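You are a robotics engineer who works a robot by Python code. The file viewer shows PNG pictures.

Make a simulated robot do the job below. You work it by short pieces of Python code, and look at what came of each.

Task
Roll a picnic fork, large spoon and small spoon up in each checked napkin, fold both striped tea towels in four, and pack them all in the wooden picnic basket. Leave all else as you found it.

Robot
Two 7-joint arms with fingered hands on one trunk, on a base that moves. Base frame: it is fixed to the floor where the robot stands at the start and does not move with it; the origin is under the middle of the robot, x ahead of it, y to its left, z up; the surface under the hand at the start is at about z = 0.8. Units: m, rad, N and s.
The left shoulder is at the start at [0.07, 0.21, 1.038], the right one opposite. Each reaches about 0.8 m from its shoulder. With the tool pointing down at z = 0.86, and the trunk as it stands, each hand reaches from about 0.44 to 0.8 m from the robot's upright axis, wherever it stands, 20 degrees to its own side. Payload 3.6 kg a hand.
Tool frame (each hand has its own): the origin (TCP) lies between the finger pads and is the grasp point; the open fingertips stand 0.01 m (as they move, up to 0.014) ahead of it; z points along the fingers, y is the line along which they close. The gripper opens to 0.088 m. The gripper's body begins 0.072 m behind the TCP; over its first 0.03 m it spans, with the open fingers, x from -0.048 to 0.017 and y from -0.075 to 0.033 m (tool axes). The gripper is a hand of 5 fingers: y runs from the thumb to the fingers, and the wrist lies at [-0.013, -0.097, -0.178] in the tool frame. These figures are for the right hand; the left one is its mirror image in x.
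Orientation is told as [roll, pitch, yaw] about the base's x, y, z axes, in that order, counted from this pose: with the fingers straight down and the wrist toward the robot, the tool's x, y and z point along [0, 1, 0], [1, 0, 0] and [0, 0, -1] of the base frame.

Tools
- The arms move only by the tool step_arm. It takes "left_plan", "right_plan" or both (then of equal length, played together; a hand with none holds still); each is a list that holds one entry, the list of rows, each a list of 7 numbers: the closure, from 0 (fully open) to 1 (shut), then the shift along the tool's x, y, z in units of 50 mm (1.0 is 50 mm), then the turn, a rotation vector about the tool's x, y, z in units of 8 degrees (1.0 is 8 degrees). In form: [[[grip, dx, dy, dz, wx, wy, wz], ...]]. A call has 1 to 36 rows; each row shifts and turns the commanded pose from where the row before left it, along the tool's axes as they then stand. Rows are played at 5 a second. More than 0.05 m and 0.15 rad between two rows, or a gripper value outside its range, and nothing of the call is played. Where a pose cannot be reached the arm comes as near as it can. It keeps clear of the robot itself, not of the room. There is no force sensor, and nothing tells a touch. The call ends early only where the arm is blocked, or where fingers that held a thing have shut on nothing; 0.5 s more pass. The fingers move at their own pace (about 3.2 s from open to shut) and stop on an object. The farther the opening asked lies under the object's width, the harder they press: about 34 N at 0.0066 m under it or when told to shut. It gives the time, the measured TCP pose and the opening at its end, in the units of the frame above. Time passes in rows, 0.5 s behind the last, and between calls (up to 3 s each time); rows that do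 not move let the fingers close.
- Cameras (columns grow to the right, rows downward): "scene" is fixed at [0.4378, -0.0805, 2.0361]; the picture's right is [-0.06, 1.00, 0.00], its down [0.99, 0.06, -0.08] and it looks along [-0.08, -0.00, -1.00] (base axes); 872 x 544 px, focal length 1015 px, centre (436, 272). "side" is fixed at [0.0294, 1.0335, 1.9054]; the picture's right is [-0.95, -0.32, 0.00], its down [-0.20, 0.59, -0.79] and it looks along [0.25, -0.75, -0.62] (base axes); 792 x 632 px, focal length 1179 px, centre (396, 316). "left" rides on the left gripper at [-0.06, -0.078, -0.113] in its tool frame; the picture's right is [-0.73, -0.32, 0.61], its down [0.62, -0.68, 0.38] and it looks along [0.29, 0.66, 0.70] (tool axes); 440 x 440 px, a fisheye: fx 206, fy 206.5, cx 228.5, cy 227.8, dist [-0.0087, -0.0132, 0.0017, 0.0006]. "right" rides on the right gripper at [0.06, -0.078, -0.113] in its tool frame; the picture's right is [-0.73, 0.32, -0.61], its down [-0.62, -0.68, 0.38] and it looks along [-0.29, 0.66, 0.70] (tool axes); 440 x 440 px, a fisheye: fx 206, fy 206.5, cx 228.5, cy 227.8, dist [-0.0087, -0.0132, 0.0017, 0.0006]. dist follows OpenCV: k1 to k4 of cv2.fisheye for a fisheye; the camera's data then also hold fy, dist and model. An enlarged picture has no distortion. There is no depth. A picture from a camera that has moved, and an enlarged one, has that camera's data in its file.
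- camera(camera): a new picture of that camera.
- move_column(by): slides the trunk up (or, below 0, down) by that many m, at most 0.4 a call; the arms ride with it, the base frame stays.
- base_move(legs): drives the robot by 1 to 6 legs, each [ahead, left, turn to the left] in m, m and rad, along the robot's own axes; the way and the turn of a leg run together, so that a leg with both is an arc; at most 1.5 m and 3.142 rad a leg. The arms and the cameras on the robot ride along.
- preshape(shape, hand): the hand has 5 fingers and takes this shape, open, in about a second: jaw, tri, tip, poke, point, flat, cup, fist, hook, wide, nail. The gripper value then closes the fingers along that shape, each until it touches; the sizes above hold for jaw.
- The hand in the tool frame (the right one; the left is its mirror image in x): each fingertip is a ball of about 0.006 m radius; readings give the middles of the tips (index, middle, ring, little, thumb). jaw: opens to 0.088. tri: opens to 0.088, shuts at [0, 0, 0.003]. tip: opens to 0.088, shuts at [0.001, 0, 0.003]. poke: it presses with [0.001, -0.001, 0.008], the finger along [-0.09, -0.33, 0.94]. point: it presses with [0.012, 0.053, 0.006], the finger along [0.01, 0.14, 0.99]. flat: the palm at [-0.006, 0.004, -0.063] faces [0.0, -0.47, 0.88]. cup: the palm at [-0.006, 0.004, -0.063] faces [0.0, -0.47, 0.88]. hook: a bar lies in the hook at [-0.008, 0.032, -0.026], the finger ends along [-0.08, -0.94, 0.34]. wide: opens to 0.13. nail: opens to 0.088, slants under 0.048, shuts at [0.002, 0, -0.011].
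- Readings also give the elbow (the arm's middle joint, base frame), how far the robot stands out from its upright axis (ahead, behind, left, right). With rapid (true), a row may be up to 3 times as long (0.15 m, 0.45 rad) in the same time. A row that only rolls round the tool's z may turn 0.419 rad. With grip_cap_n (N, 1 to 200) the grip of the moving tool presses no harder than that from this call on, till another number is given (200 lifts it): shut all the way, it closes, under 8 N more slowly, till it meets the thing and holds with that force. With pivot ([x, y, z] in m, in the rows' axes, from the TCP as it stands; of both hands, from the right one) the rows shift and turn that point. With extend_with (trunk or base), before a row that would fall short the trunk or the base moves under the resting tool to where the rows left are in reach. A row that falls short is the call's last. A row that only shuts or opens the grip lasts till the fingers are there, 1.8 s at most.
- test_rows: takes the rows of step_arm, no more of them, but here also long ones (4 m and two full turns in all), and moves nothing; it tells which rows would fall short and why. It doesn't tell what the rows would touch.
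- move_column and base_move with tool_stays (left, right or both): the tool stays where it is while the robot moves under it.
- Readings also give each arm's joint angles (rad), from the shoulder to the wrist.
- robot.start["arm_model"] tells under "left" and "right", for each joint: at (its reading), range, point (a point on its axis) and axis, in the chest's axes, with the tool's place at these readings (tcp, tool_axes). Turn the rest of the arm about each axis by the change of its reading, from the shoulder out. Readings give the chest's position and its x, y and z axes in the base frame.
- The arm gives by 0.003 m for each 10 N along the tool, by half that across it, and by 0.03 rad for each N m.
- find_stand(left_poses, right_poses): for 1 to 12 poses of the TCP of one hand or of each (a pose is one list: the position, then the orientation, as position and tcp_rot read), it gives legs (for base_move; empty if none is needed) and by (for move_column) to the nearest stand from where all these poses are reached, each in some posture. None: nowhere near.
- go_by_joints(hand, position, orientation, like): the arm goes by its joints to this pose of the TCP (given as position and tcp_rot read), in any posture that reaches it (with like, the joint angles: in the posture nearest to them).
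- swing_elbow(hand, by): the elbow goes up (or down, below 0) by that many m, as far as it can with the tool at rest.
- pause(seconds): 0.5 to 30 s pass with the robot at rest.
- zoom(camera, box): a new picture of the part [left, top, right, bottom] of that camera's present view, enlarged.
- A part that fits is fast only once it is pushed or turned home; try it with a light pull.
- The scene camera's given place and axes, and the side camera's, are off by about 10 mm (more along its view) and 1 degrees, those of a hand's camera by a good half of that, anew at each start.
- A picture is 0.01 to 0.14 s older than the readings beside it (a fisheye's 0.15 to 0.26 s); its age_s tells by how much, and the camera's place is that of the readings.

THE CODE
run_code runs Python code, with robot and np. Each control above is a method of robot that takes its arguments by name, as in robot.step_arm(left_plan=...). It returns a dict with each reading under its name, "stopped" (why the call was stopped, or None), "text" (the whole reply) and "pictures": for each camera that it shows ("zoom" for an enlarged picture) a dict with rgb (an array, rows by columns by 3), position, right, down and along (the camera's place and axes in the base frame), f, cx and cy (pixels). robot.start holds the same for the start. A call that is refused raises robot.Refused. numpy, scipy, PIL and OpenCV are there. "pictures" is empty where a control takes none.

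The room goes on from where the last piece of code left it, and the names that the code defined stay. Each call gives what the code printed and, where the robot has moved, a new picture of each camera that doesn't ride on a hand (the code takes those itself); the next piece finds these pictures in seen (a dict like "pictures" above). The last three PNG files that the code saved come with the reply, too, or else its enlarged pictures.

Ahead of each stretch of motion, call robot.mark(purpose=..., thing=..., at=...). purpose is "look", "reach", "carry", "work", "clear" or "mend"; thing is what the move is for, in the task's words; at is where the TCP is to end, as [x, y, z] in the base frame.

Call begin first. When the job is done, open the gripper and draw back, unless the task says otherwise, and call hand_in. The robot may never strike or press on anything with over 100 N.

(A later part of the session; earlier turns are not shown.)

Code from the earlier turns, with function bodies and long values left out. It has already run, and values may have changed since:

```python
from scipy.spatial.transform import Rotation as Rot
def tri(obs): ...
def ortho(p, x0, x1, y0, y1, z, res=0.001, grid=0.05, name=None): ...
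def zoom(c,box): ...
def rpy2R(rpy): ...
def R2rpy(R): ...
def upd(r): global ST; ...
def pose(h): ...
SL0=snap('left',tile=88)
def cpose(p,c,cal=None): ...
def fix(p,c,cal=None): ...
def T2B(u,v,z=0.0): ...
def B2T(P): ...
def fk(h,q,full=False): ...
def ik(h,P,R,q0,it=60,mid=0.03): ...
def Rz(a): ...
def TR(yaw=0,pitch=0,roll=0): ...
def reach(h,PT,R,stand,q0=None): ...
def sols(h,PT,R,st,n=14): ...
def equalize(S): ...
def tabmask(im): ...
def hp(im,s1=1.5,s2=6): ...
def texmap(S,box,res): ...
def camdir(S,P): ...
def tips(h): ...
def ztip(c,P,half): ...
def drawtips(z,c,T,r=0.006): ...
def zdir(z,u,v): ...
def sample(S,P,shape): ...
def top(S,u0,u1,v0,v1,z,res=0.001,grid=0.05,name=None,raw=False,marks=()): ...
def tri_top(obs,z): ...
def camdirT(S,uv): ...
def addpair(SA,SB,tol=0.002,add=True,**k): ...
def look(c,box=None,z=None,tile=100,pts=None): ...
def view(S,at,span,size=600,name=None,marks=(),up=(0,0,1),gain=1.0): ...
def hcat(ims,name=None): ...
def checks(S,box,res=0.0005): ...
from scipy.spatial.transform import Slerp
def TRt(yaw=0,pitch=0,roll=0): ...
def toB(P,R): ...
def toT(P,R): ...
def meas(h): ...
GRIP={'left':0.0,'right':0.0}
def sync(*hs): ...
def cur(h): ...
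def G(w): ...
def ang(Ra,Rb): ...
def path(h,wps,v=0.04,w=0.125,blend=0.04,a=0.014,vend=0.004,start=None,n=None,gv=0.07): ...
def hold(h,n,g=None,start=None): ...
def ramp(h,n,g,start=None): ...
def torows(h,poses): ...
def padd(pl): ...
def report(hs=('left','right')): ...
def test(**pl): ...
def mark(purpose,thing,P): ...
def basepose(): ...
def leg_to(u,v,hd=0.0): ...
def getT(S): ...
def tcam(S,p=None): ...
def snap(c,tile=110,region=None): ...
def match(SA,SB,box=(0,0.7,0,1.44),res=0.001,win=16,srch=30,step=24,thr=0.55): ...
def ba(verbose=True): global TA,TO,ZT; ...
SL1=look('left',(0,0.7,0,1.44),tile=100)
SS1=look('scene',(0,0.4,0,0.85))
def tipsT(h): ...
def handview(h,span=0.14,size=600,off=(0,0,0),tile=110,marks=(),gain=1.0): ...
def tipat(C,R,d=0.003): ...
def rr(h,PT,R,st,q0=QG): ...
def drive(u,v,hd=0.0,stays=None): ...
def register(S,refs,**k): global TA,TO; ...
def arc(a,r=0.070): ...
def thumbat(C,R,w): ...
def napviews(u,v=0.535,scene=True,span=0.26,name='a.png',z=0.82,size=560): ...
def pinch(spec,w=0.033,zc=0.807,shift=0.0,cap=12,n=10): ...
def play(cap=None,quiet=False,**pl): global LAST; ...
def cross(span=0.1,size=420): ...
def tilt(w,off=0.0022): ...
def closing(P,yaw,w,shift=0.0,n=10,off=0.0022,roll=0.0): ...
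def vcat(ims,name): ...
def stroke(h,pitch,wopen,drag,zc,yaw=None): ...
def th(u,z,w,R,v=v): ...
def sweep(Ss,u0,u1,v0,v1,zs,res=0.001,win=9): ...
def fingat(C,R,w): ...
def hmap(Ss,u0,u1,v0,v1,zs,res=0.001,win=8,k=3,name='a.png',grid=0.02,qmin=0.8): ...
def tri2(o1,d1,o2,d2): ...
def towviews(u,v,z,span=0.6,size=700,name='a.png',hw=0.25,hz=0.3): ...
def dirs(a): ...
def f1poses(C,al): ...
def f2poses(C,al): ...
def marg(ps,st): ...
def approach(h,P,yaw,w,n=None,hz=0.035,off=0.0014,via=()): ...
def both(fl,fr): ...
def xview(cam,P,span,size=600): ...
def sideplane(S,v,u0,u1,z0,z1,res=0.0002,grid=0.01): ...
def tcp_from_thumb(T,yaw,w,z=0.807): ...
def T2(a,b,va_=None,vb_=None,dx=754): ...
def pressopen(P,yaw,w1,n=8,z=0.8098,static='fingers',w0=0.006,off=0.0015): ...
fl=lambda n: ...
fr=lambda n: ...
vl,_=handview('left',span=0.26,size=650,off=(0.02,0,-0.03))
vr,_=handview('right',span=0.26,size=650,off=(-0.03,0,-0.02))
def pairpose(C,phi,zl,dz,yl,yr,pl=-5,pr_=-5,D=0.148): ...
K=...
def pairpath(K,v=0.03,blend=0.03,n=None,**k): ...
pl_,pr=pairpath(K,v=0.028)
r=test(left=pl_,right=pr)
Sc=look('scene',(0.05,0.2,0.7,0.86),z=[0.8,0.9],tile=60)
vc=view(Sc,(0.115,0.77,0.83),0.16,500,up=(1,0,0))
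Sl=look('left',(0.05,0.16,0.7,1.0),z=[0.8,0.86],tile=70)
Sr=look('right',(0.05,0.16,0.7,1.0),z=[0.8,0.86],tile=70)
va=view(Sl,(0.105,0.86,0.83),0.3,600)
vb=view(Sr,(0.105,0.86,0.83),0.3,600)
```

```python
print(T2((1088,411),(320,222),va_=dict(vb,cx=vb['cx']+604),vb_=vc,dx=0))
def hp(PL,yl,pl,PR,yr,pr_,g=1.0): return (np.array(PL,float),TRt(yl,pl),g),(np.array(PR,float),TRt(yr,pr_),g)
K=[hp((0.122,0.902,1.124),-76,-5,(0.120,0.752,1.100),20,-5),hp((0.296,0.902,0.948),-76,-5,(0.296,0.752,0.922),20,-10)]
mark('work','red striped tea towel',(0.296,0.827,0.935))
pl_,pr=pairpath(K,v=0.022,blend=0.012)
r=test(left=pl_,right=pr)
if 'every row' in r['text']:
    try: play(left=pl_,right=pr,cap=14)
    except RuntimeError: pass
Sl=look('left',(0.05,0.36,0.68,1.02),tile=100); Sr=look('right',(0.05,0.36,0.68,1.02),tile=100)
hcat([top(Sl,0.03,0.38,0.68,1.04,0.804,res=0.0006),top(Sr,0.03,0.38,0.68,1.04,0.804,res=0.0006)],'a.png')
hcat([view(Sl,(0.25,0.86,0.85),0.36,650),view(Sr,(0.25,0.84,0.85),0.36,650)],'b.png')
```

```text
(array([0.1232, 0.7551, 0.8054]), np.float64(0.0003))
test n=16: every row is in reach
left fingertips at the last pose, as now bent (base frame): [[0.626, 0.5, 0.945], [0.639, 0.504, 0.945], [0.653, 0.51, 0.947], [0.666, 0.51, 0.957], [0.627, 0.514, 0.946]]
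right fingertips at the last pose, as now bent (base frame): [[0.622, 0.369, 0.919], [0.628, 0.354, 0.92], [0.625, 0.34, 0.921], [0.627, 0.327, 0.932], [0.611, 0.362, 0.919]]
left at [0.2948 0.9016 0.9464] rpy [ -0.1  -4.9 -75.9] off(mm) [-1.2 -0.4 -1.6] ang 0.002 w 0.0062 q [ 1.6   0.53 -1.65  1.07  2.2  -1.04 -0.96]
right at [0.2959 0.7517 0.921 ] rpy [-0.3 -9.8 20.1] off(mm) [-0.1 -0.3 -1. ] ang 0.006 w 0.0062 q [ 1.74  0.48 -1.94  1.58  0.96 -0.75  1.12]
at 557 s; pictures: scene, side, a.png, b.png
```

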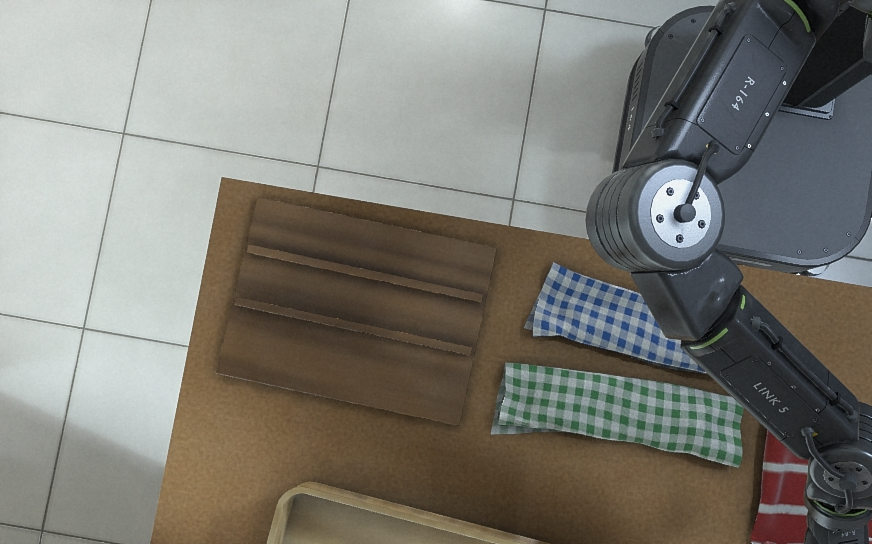

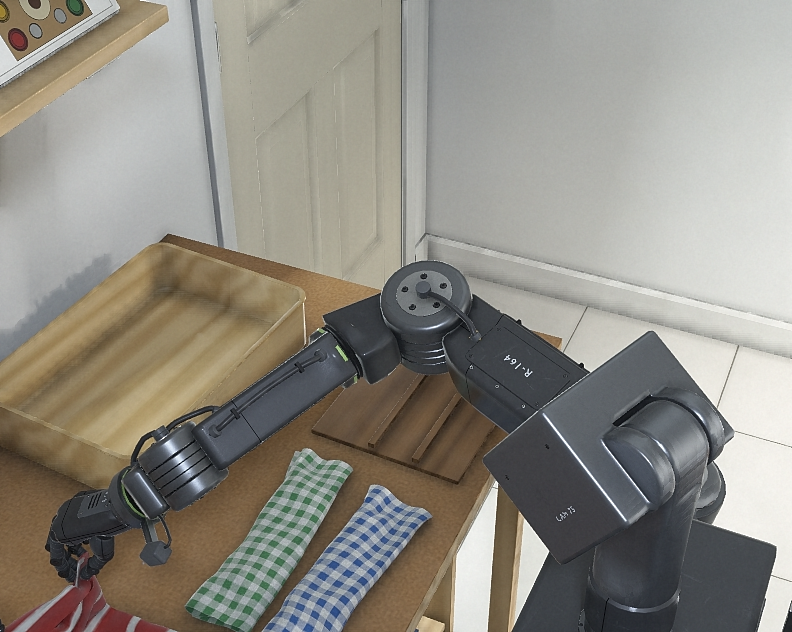

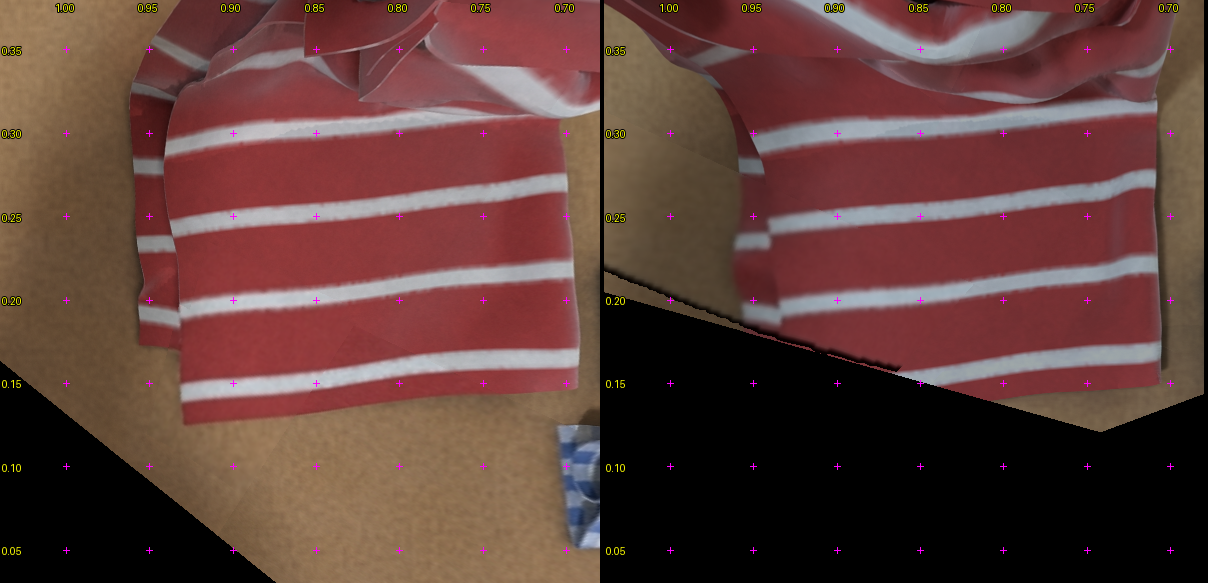

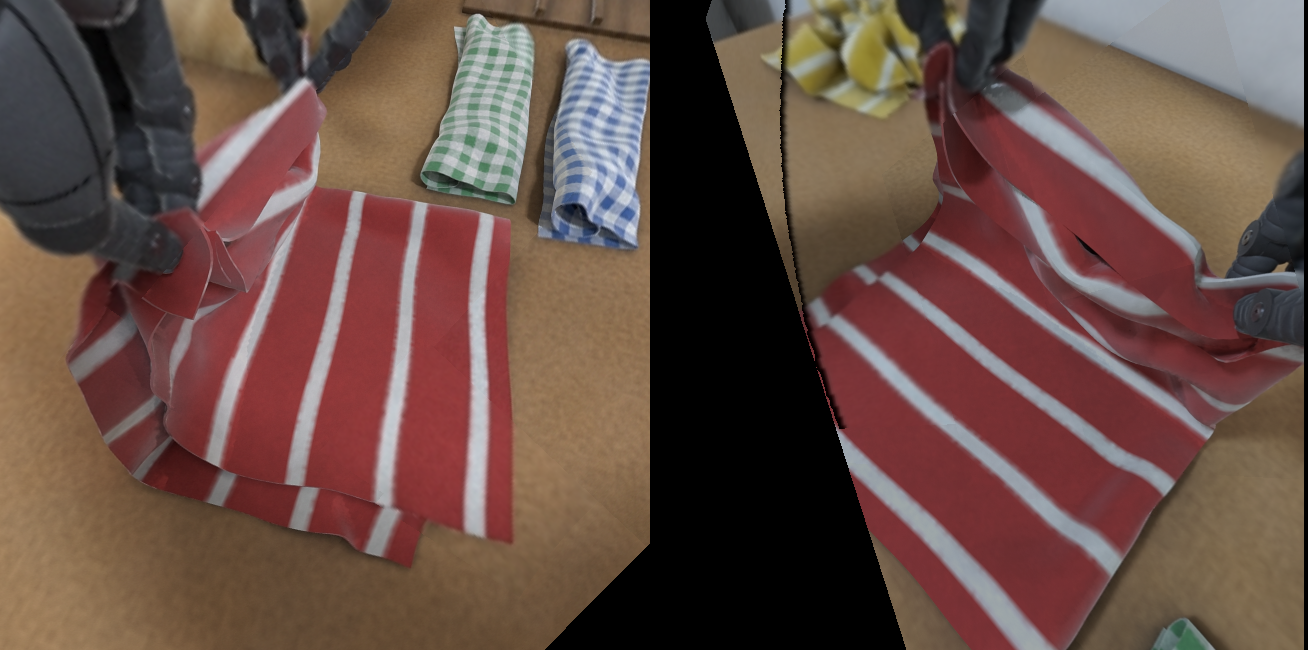

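```python
Sl=look('left',(0.1,0.38,0.9,1.0),z=[0.8,0.88],tile=55); Sr=look('right',(0.12,0.38,0.9,1.0),z=[0.8,0.88],tile=55)
hcat([view(Sl,(0.19,0.945,0.805),0.14,650),view(Sl,(0.30,0.945,0.85),0.2,650)],'a.png')
hcat([view(Sr,(0.22,0.945,0.805),0.16,650),view(Sr,(0.30,0.93,0.87),0.2,650)],'b.png')
```

```text
at 557 s; pictures: a.png, b.png
```

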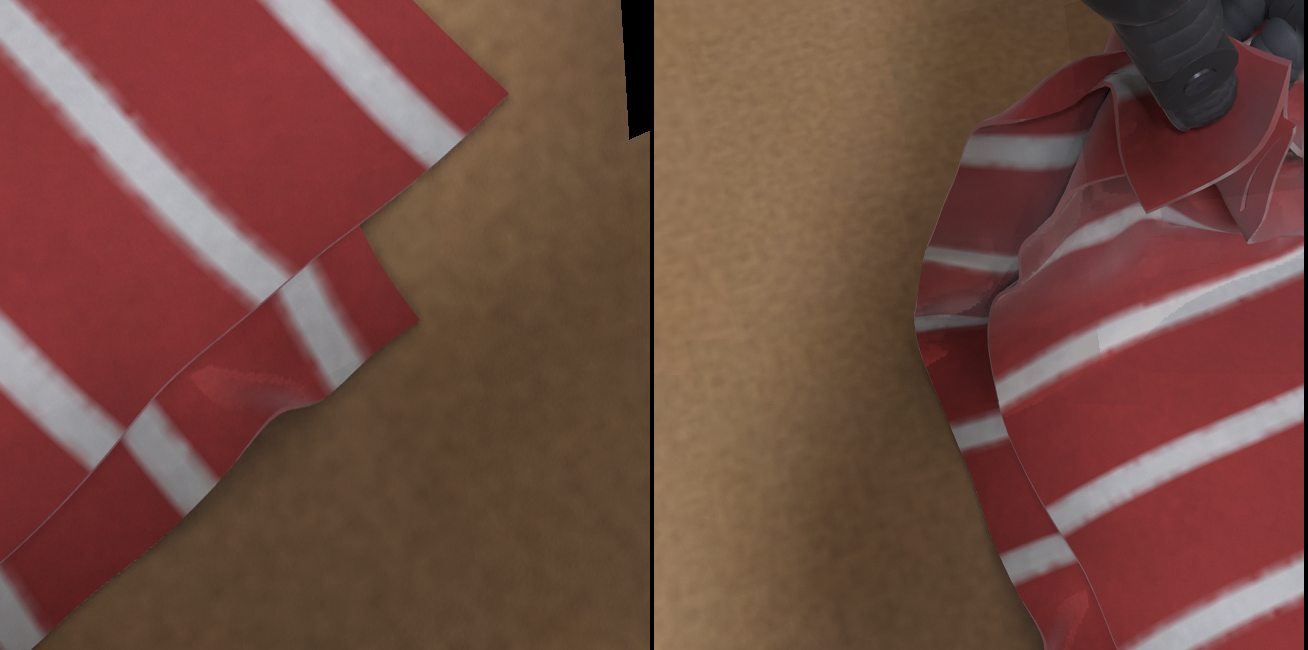

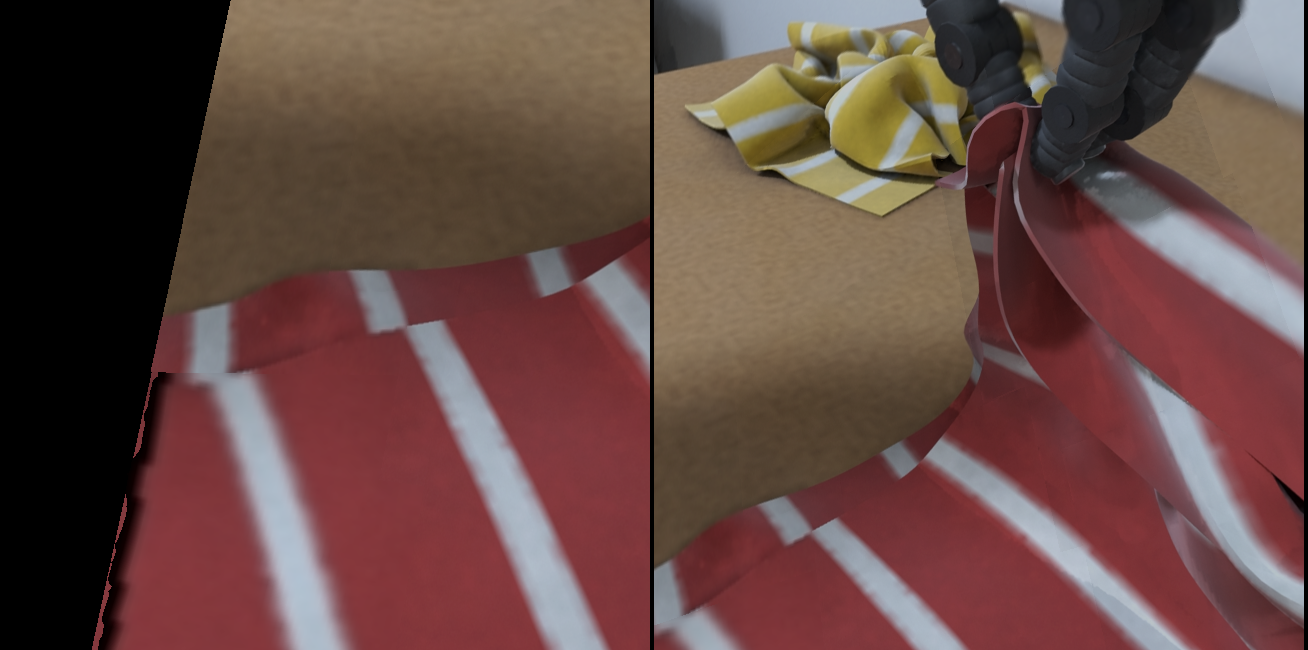

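```python
mark('mend','red striped tea towel',(0.365,0.83,0.935))
K=[hp((0.303,0.905,1.038),-70,-10,(0.298,0.756,1.008),20,-12),hp((0.372,0.907,0.950),-62,-20,(0.368,0.758,0.922),20,-18)]
pl_,pr=pairpath(K,v=0.02,blend=0.01)
r=test(left=pl_,right=pr)
if 'every row' in r['text']:
    try: play(left=pl_,right=pr,cap=14)
    except RuntimeError: pass
Sl=look('left',(0.08,0.42,0.68,1.02),tile=100); Sr=look('right',(0.08,0.42,0.68,1.02),tile=100)
hcat([top(Sl,0.08,0.43,0.68,1.04,0.804,res=0.0006),top(Sr,0.08,0.43,0.68,1.04,0.804,res=0.0006)],'a.png')
hcat([view(Sl,(0.31,0.86,0.85),0.36,650),view(Sr,(0.31,0.84,0.85),0.36,650)],'b.png')
```

```text
test n=14: every row is in reach
left fingertips at the last pose, as now bent (base frame): [[0.705, 0.496, 0.949], [0.717, 0.503, 0.949], [0.728, 0.512, 0.95], [0.74, 0.518, 0.96], [0.702, 0.51, 0.947]]
right fingertips at the last pose, as now bent (base frame): [[0.694, 0.368, 0.921], [0.7, 0.352, 0.922], [0.697, 0.338, 0.922], [0.697, 0.325, 0.933], [0.684, 0.36, 0.919]]
left at [0.3718 0.9063 0.9489] rpy [  0.  -19.9 -62. ] off(mm) [-0.2 -0.7 -1.1] ang 0.002 w 0.0062 q [ 1.48  0.43 -1.48  0.76  2.3  -0.89 -1.08]
right at [0.3684 0.7578 0.9213] rpy [  0.1 -17.9  20.1] off(mm) [ 0.4 -0.2 -0.7] ang 0.004 w 0.0062 q [ 1.66  0.38 -1.92  1.27  0.91 -0.56  1.06]
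at 561 s; pictures: scene, side, a.png, b.png
```

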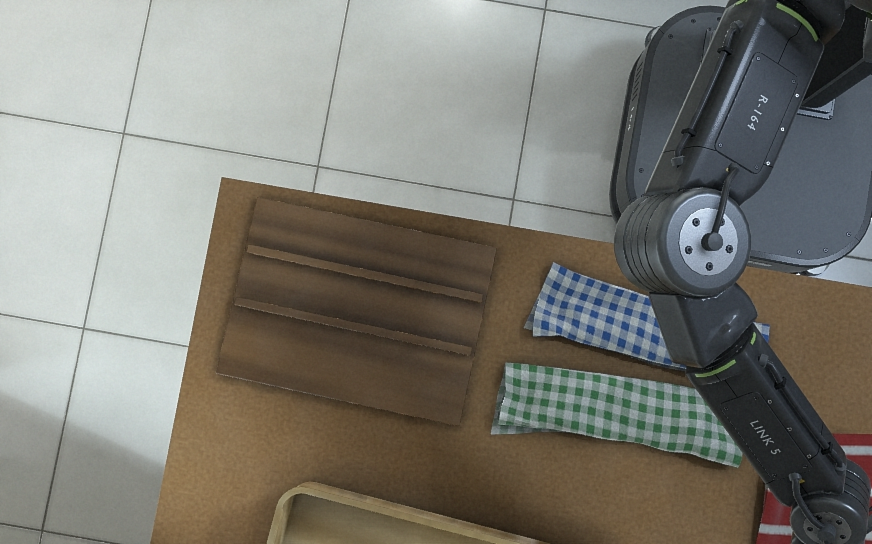

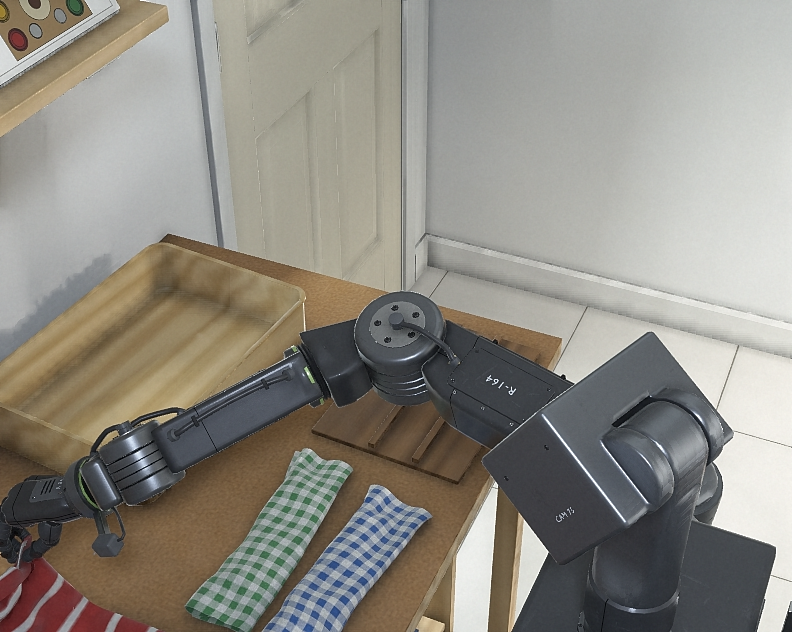

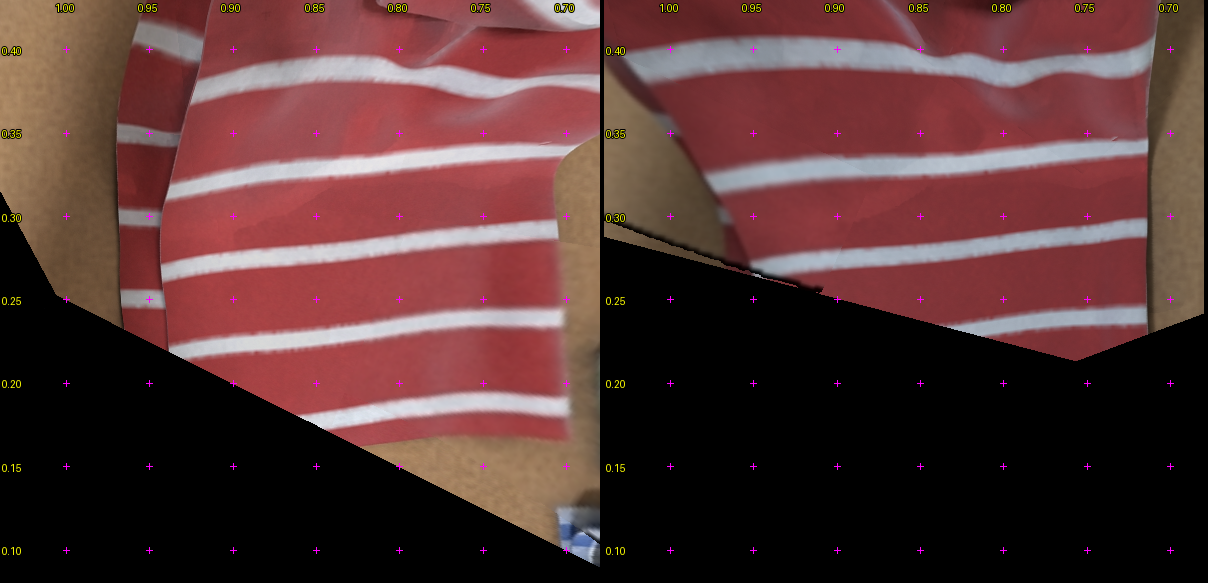

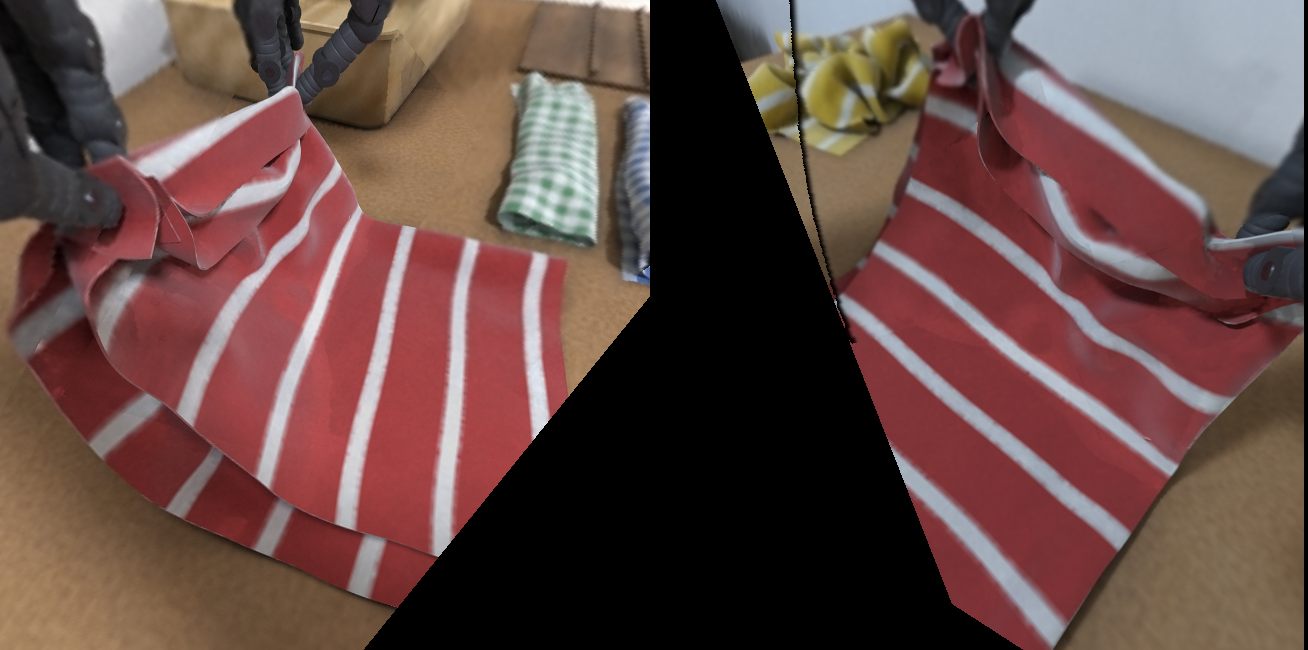

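```python
mark('work','red striped tea towel',(0.21,0.81,0.82))
K=[hp((0.335,0.902,0.950),-68,-12,(0.342,0.752,0.923),20,-12),hp((0.262,0.892,0.912),-78,-4,(0.285,0.744,0.893),18,0),hp((0.205,0.885,0.858),-85,0,(0.24,0.739,0.853),16,12)]
pl_,pr=pairpath(K,v=0.02,blend=0.02)
r=test(left=pl_,right=pr)
if 'every row' in r['text']:
    try: play(left=pl_,right=pr,cap=14)
    except RuntimeError: pass
Sl=look('left',(0.1,0.42,0.68,1.02),tile=100); Sr=look('right',(0.1,0.42,0.68,1.02),tile=100)
hcat([top(Sl,0.08,0.43,0.68,1.04,0.804,res=0.0006),top(Sr,0.08,0.43,0.68,1.04,0.804,res=0.0006)],'a.png')
hcat([view(Sl,(0.22,0.87,0.83),0.3,650),view(Sr,(0.23,0.8,0.83),0.3,650)],'b.png')
```

```text
test n=13: every row is in reach
left fingertips at the last pose, as now bent (base frame): [[0.532, 0.494, 0.854], [0.546, 0.495, 0.854], [0.56, 0.499, 0.857], [0.573, 0.497, 0.867], [0.535, 0.507, 0.856]]
right fingertips at the last pose, as now bent (base frame): [[0.564, 0.362, 0.847], [0.568, 0.347, 0.846], [0.565, 0.333, 0.85], [0.571, 0.321, 0.861], [0.554, 0.355, 0.852]]
left at [0.2042 0.8843 0.8568] rpy [  0.    0.1 -84.8] off(mm) [-0.8 -0.7 -1.2] ang 0.005 w 0.0059 q [ 1.54  0.65 -1.8   1.48  2.06 -0.85 -0.88]
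right at [0.2401 0.7383 0.8518] rpy [ 0. 12. 16.] off(mm) [ 0.1 -0.7 -1.2] ang 0.001 w 0.0062 q [ 1.7   0.41 -2.    1.51  1.34 -0.92  0.94]
at 564 s; pictures: scene, side, a.png, b.png
```

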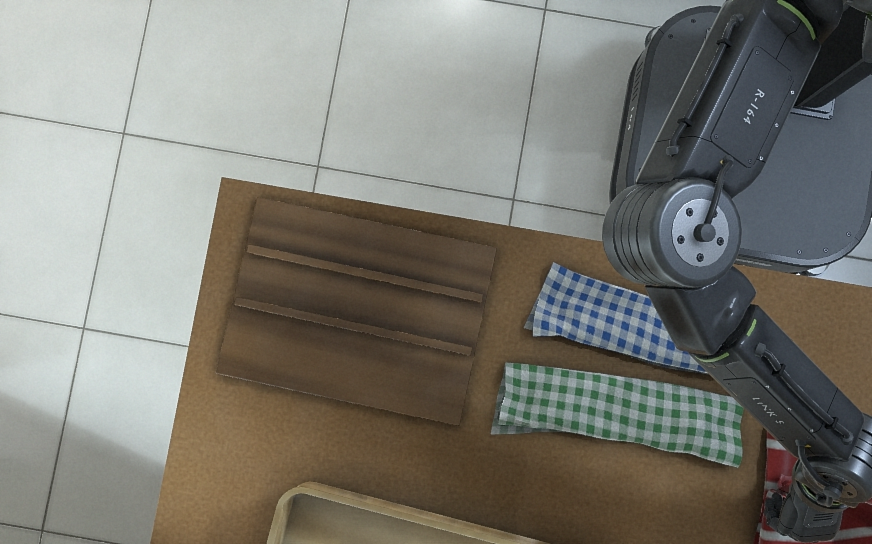

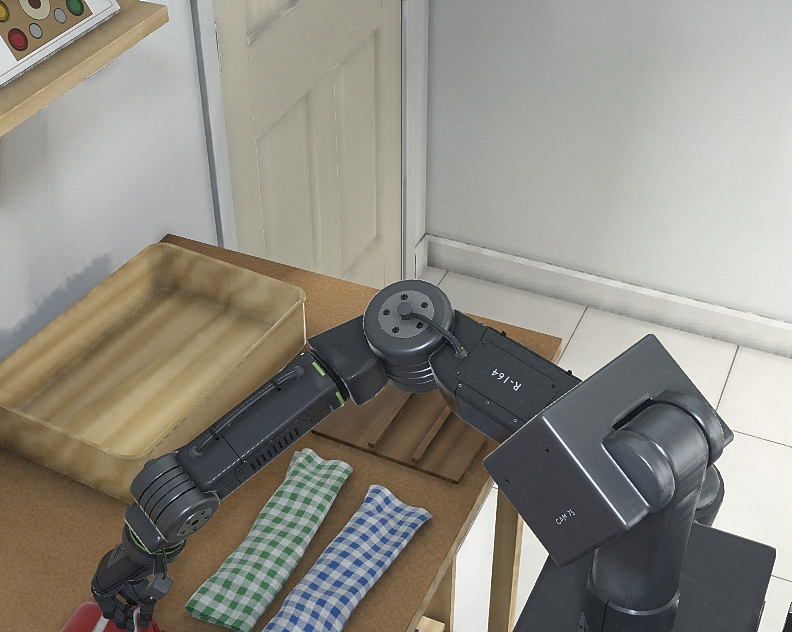

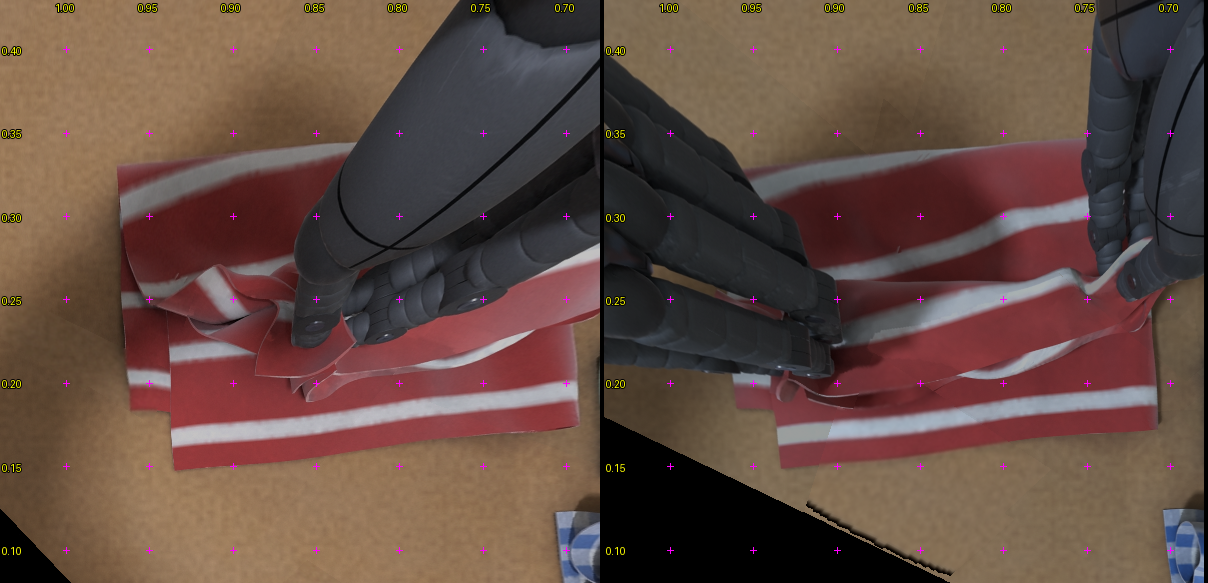

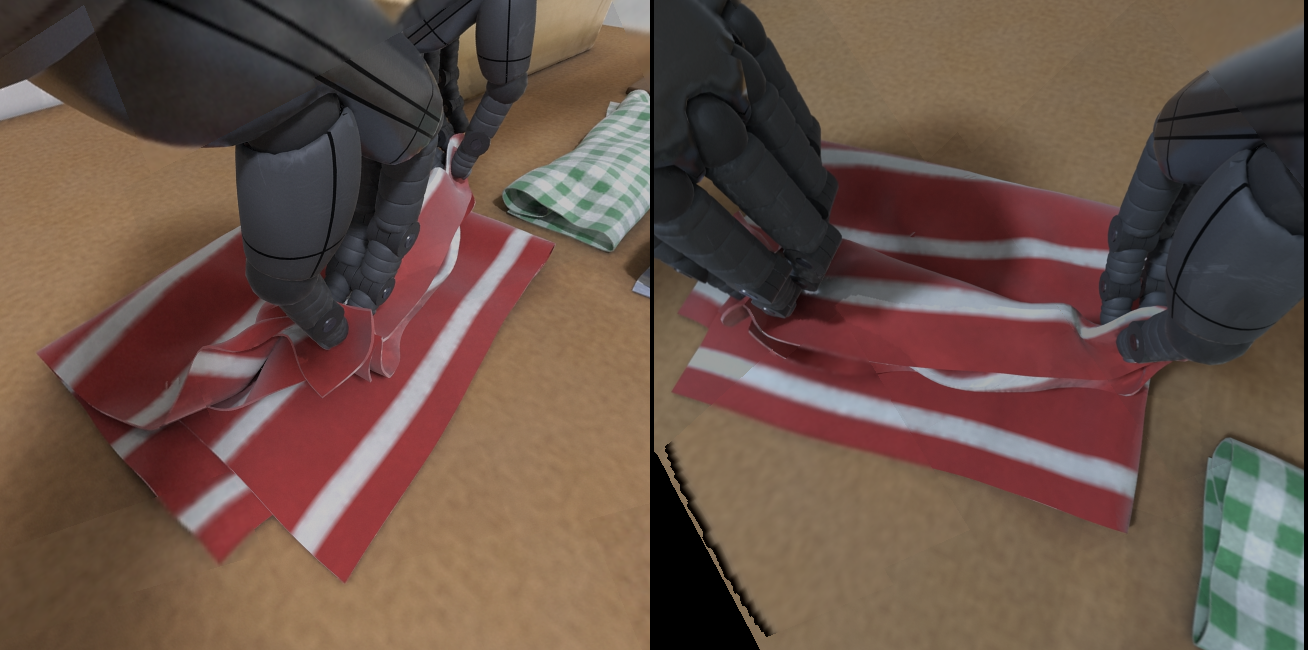

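```python
PL=np.array([0.186,0.884,0.8145]); PR=np.array([0.234,0.737,0.8145])
K=[hp((0.187,0.884,0.833),-86,0,(0.234,0.737,0.833),13,10),hp(PL,-87,-3,PR,10,-3)]
pl_,pr=pairpath(K,v=0.012,blend=0.01)
pl_+=pressopen(PL,-87,0.052,n=10,z=0.8105); pr+=pressopen(PR,10,0.050,n=10,z=0.8105)
pl_+=[pl_[-1]]*2; pr+=[pr[-1]]*2
fl=lambda n: path('left',[(pl_[-1][0]+[0,0,0.04],None,G(0.054),0.02),((0.17,1.0,0.92),TRt(-40,0),G(0.054))],start=pl_[-1],n=n,blend=0.02)
fr=lambda n: path('right',[(pr[-1][0]+[0,0,0.04],None,G(0.052),0.02),((0.16,0.74,0.92),TRt(12,0),G(0.052))],start=pr[-1],n=n,blend=0.02)
l2,r2=both(fl,fr)
r=test(left=pl_+l2,right=pr+r2)
if 'every row' in r['text']:
    try:
        play(left=pl_,right=pr,cap=14)
        mark('clear','red striped tea towel',(0.165,0.87,0.92))
        play(left=l2,right=r2)
    except RuntimeError: pass
Sl=look('left',(0.1,0.4,0.68,1.02),tile=100); Sr=look('right',(0.1,0.4,0.68,1.02),tile=100)
hcat([top(Sl,0.08,0.43,0.68,1.04,0.808,res=0.0006),top(Sr,0.08,0.43,0.68,1.04,0.808,res=0.0006)],'a.png')
hcat([view(Sl,(0.24,0.85,0.81),0.34,650),view(Sr,(0.24,0.83,0.81),0.34,650)],'b.png')
```

```text
test n=31: every row is in reach
left fingertips at the last pose, as now bent (base frame): [[0.518, 0.611, 0.916], [0.527, 0.622, 0.916], [0.534, 0.635, 0.919], [0.545, 0.642, 0.929], [0.51, 0.623, 0.918]]
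right fingertips at the last pose, as now bent (base frame): [[0.486, 0.371, 0.916], [0.49, 0.356, 0.916], [0.485, 0.342, 0.918], [0.487, 0.329, 0.929], [0.475, 0.365, 0.918]]
left at [0.1835 0.9058 0.8121] rpy [  0.3  -1.6 -86.8] off(mm) [-1.3 -1.1  1.6] ang 0.009 w 0.0554 q [ 1.44  0.72 -1.79  1.52  2.07 -0.79 -1.01]
right at [0.2129 0.7331 0.8119] rpy [-0.  -1.4  9.9] off(mm) [ 0.6 -0.   1.4] ang 0.001 w 0.0249 q [ 1.63  0.5  -2.08  1.78  0.74 -0.92  1.54]
left at [0.1689 0.9996 0.919 ] rpy [  0.1  -0.1 -40.1] off(mm) [-1.1 -0.4 -1. ] ang 0.003 w 0.0529 q [ 1.89  1.09 -2.04  2.    1.47 -0.71  0.26]
right at [0.1601 0.7396 0.919 ] rpy [-0.   0.1 11.8] off(mm) [ 0.1 -0.4 -1. ] ang 0.004 w 0.0515 q [ 1.87  0.59 -1.99  2.07  0.99 -1.08  1.48]
at 571 s; pictures: scene, side, a.png, b.png
```

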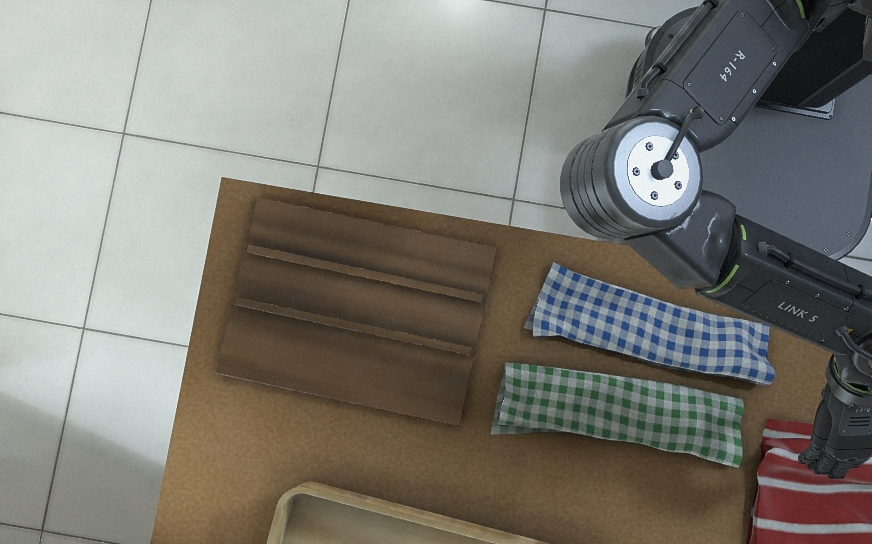

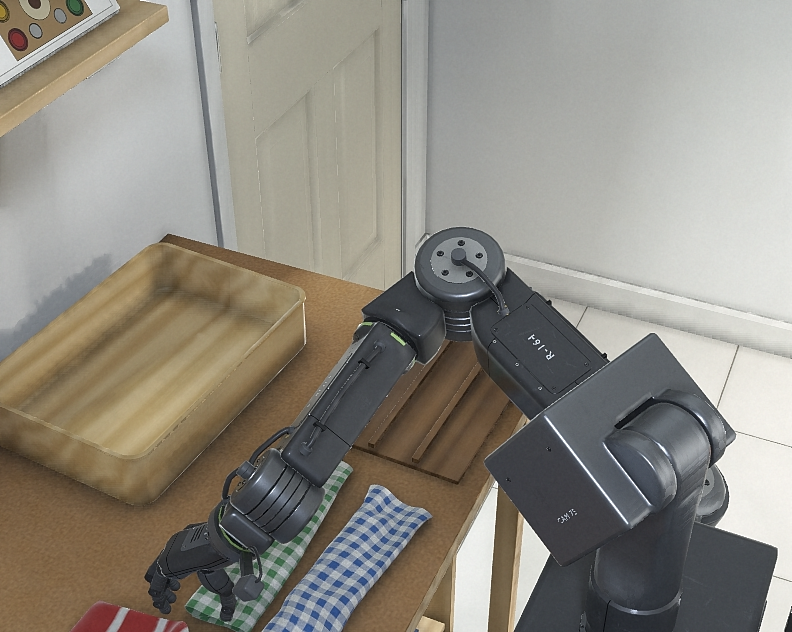

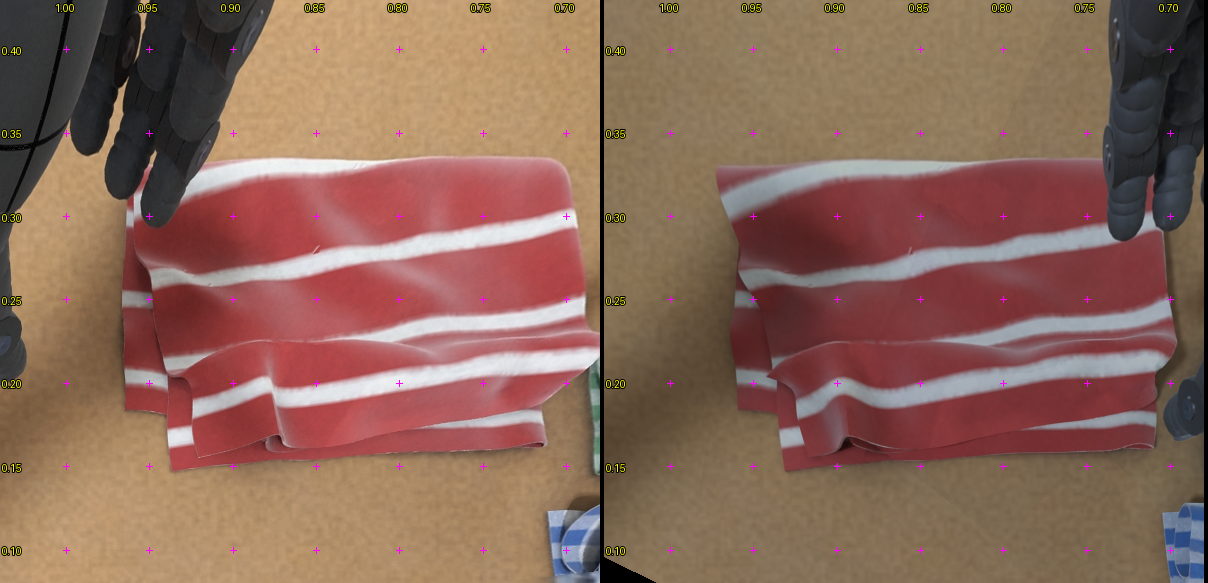

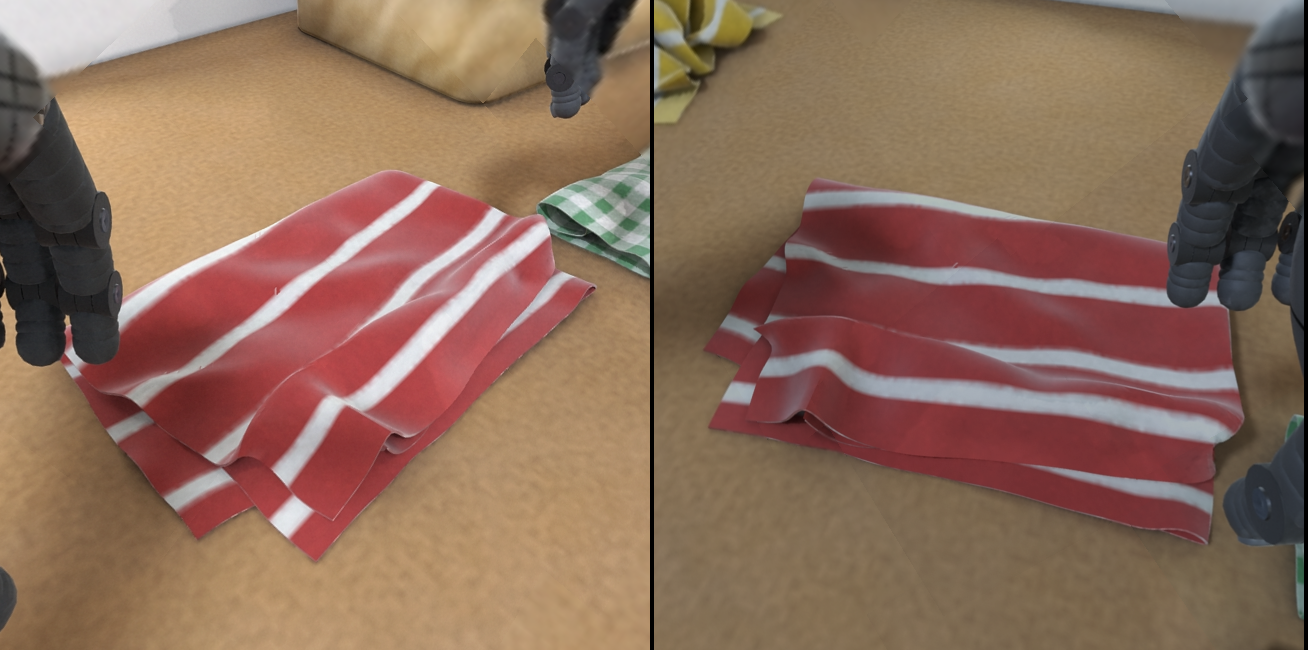

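```python
mark('reach','yellow striped tea towel',(0.3,1.21,0.9))
drive(-0.338,1.195,0.0)
Sl=look('left',(0.0,0.68,0.9,1.45),tile=130); Sr=look('right',(0.0,0.68,0.8,1.45),tile=130)
try: register(Sr,[SL1,SL0,SS1],srch=15)
except Exception as e: print('reg',e)
sync(); report(); print(basepose())
Sl=look('left',(0.28,0.64,1.05,1.4),z=[0.8,0.86],tile=60); Sr=look('right',(0.28,0.64,1.05,1.4),z=[0.8,0.86],tile=60)
hcat([top(Sl,0.26,0.68,1.04,1.42,0.803,res=0.0006),top(Sr,0.26,0.68,1.04,1.42,0.803,res=0.0006)],'a.png')
va=view(Sl,(0.43,1.22,0.82),0.36,750); vb=view(Sr,(0.43,1.22,0.82),0.36,750); hcat([va,vb],'b.png')
```

```text
drive None [-0.3402  1.1972  0.0035] 574.2
right left 33 33 shift [-0.0001 -0.0008] sd [0.0009 0.001 ] score 0.75
right left 41 41 shift [-0.001  -0.0014] sd [0.0008 0.0014] score 0.75
right scene few 0
registered: shift [-0.0006 -0.0011] turn 0.0007 n 74
left at [0.1685 1.398  0.9186] rpy [  0.1  -0.1 -39.7] off(mm) [0. 0. 0.] ang 0.000 w 0.0529 q [ 1.89  1.09 -2.04  2.    1.47 -0.71  0.26]
right at [0.1614 1.1381 0.9188] rpy [-0.1  0.1 12.3] off(mm) [0. 0. 0.] ang 0.000 w 0.0515 q [ 1.87  0.59 -1.99  2.07  0.99 -1.08  1.48]
[-0.3409  1.1957  0.0042]
at 574 s; pictures: scene, side, a.png, b.png
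```

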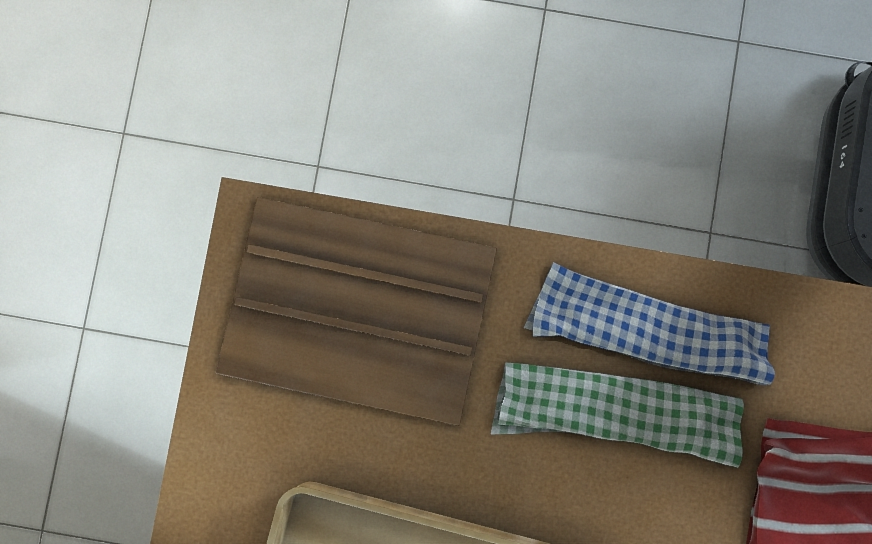

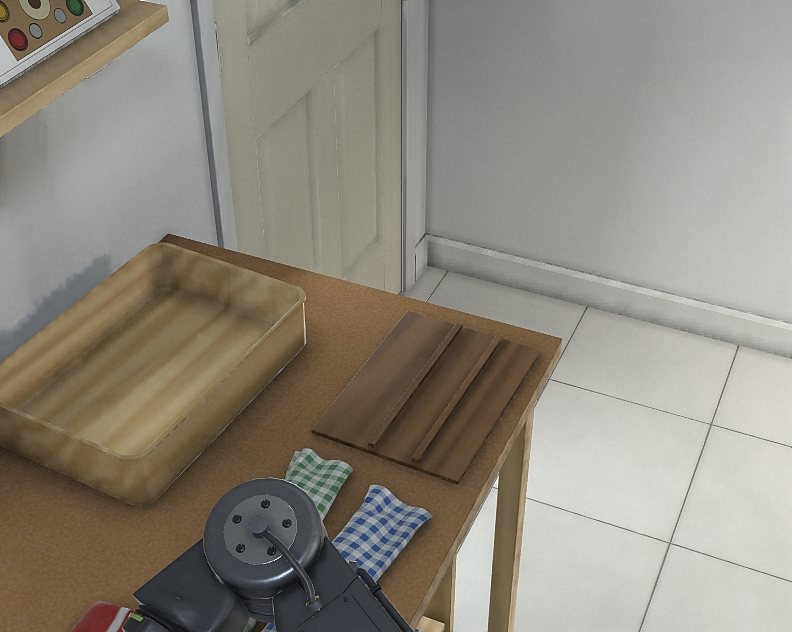

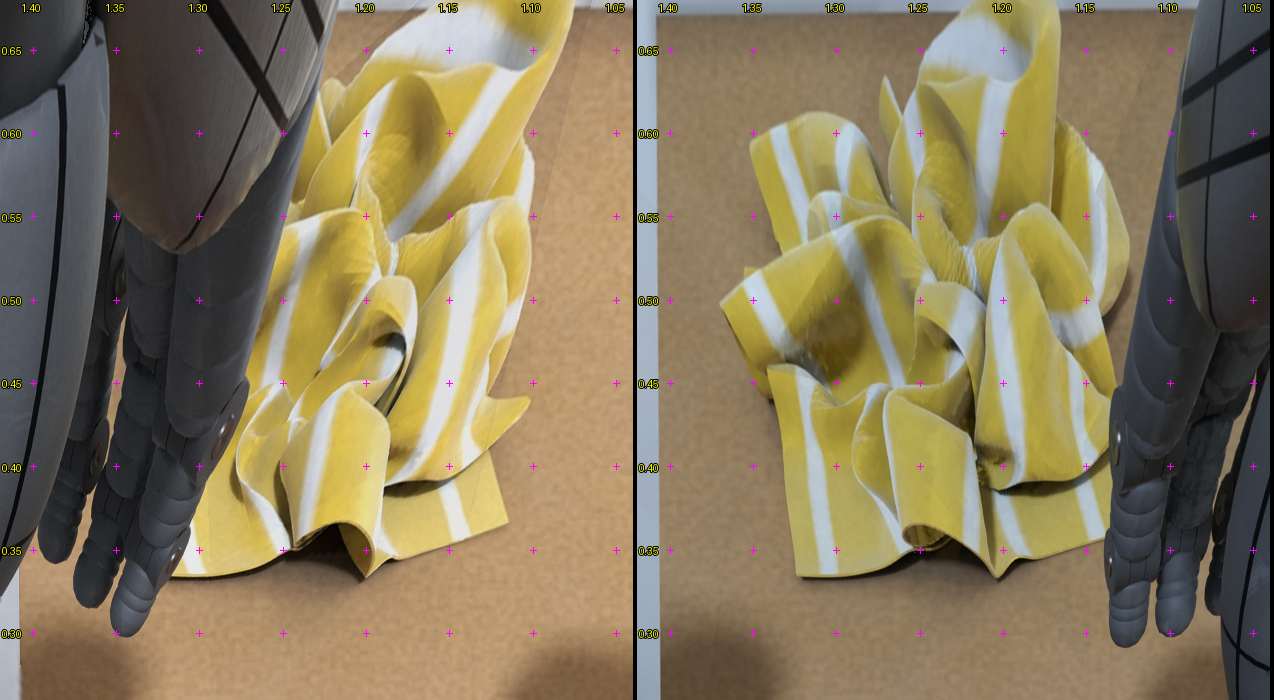

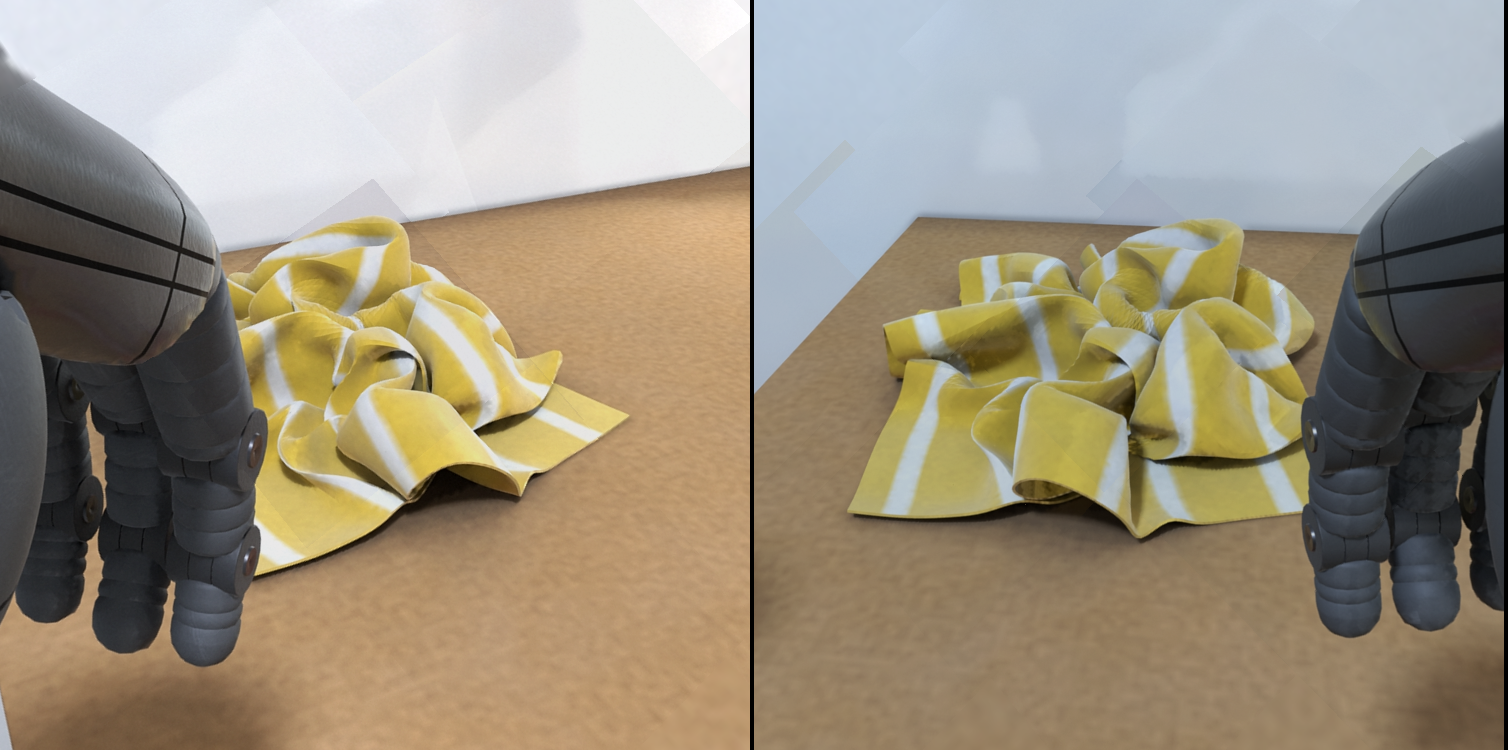

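```python
fl=lambda n: path('left',[((0.335,1.318,0.885),TRt(0,-2),G(0.05))],n=n)
fr=lambda n: path('right',[((0.315,1.11,0.885),TRt(15,-6),G(0.05))],n=n)
pl_,pr=both(fl,fr)
r=test(left=pl_,right=pr)
if 'every row' in r['text']:
    try: play(left=pl_,right=pr)
    except RuntimeError: pass
Sl=look('left',(0.31,0.5,1.08,1.36),z=[0.8,0.85],tile=70); Sr=look('right',(0.31,0.5,1.08,1.36),z=[0.8,0.85],tile=70)
hcat([top(Sl,0.30,0.52,1.08,1.36,0.803,res=0.0004,grid=0.02),top(Sr,0.30,0.52,1.08,1.36,0.803,res=0.0004,grid=0.02)],'a.png')
va=view(Sl,(0.40,1.15,0.815),0.17,750); vb=view(Sr,(0.40,1.15,0.815),0.17,750); hcat([va,vb],'b.png')
```

```text
test n=8: every row is in reach
left fingertips at the last pose, as now bent (base frame): [[0.748, 0.912, 0.883], [0.75, 0.926, 0.883], [0.751, 0.939, 0.886], [0.754, 0.952, 0.896], [0.682, 0.924, 0.882]]
right fingertips at the last pose, as now bent (base frame): [[0.704, 0.726, 0.885], [0.706, 0.712, 0.886], [0.709, 0.698, 0.889], [0.711, 0.685, 0.899], [0.642, 0.711, 0.88]]
left at [0.335  1.3168 0.885 ] rpy [-0.1 -2.2 -0.1] off(mm) [ 0.  -1.2  0. ] ang 0.004 w 0.0501 q [ 1.69  0.46 -1.96  1.34  1.1  -0.87  1.16]
right at [0.3147 1.1087 0.8855] rpy [ 0.  -5.9 15. ] off(mm) [-0.3 -1.3  0.5] ang 0.002 w 0.0498 q [ 1.71  0.49 -2.    1.47  1.05 -0.71  1.08]
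at 577 s; pictures: scene, side, a.png, b.png
```

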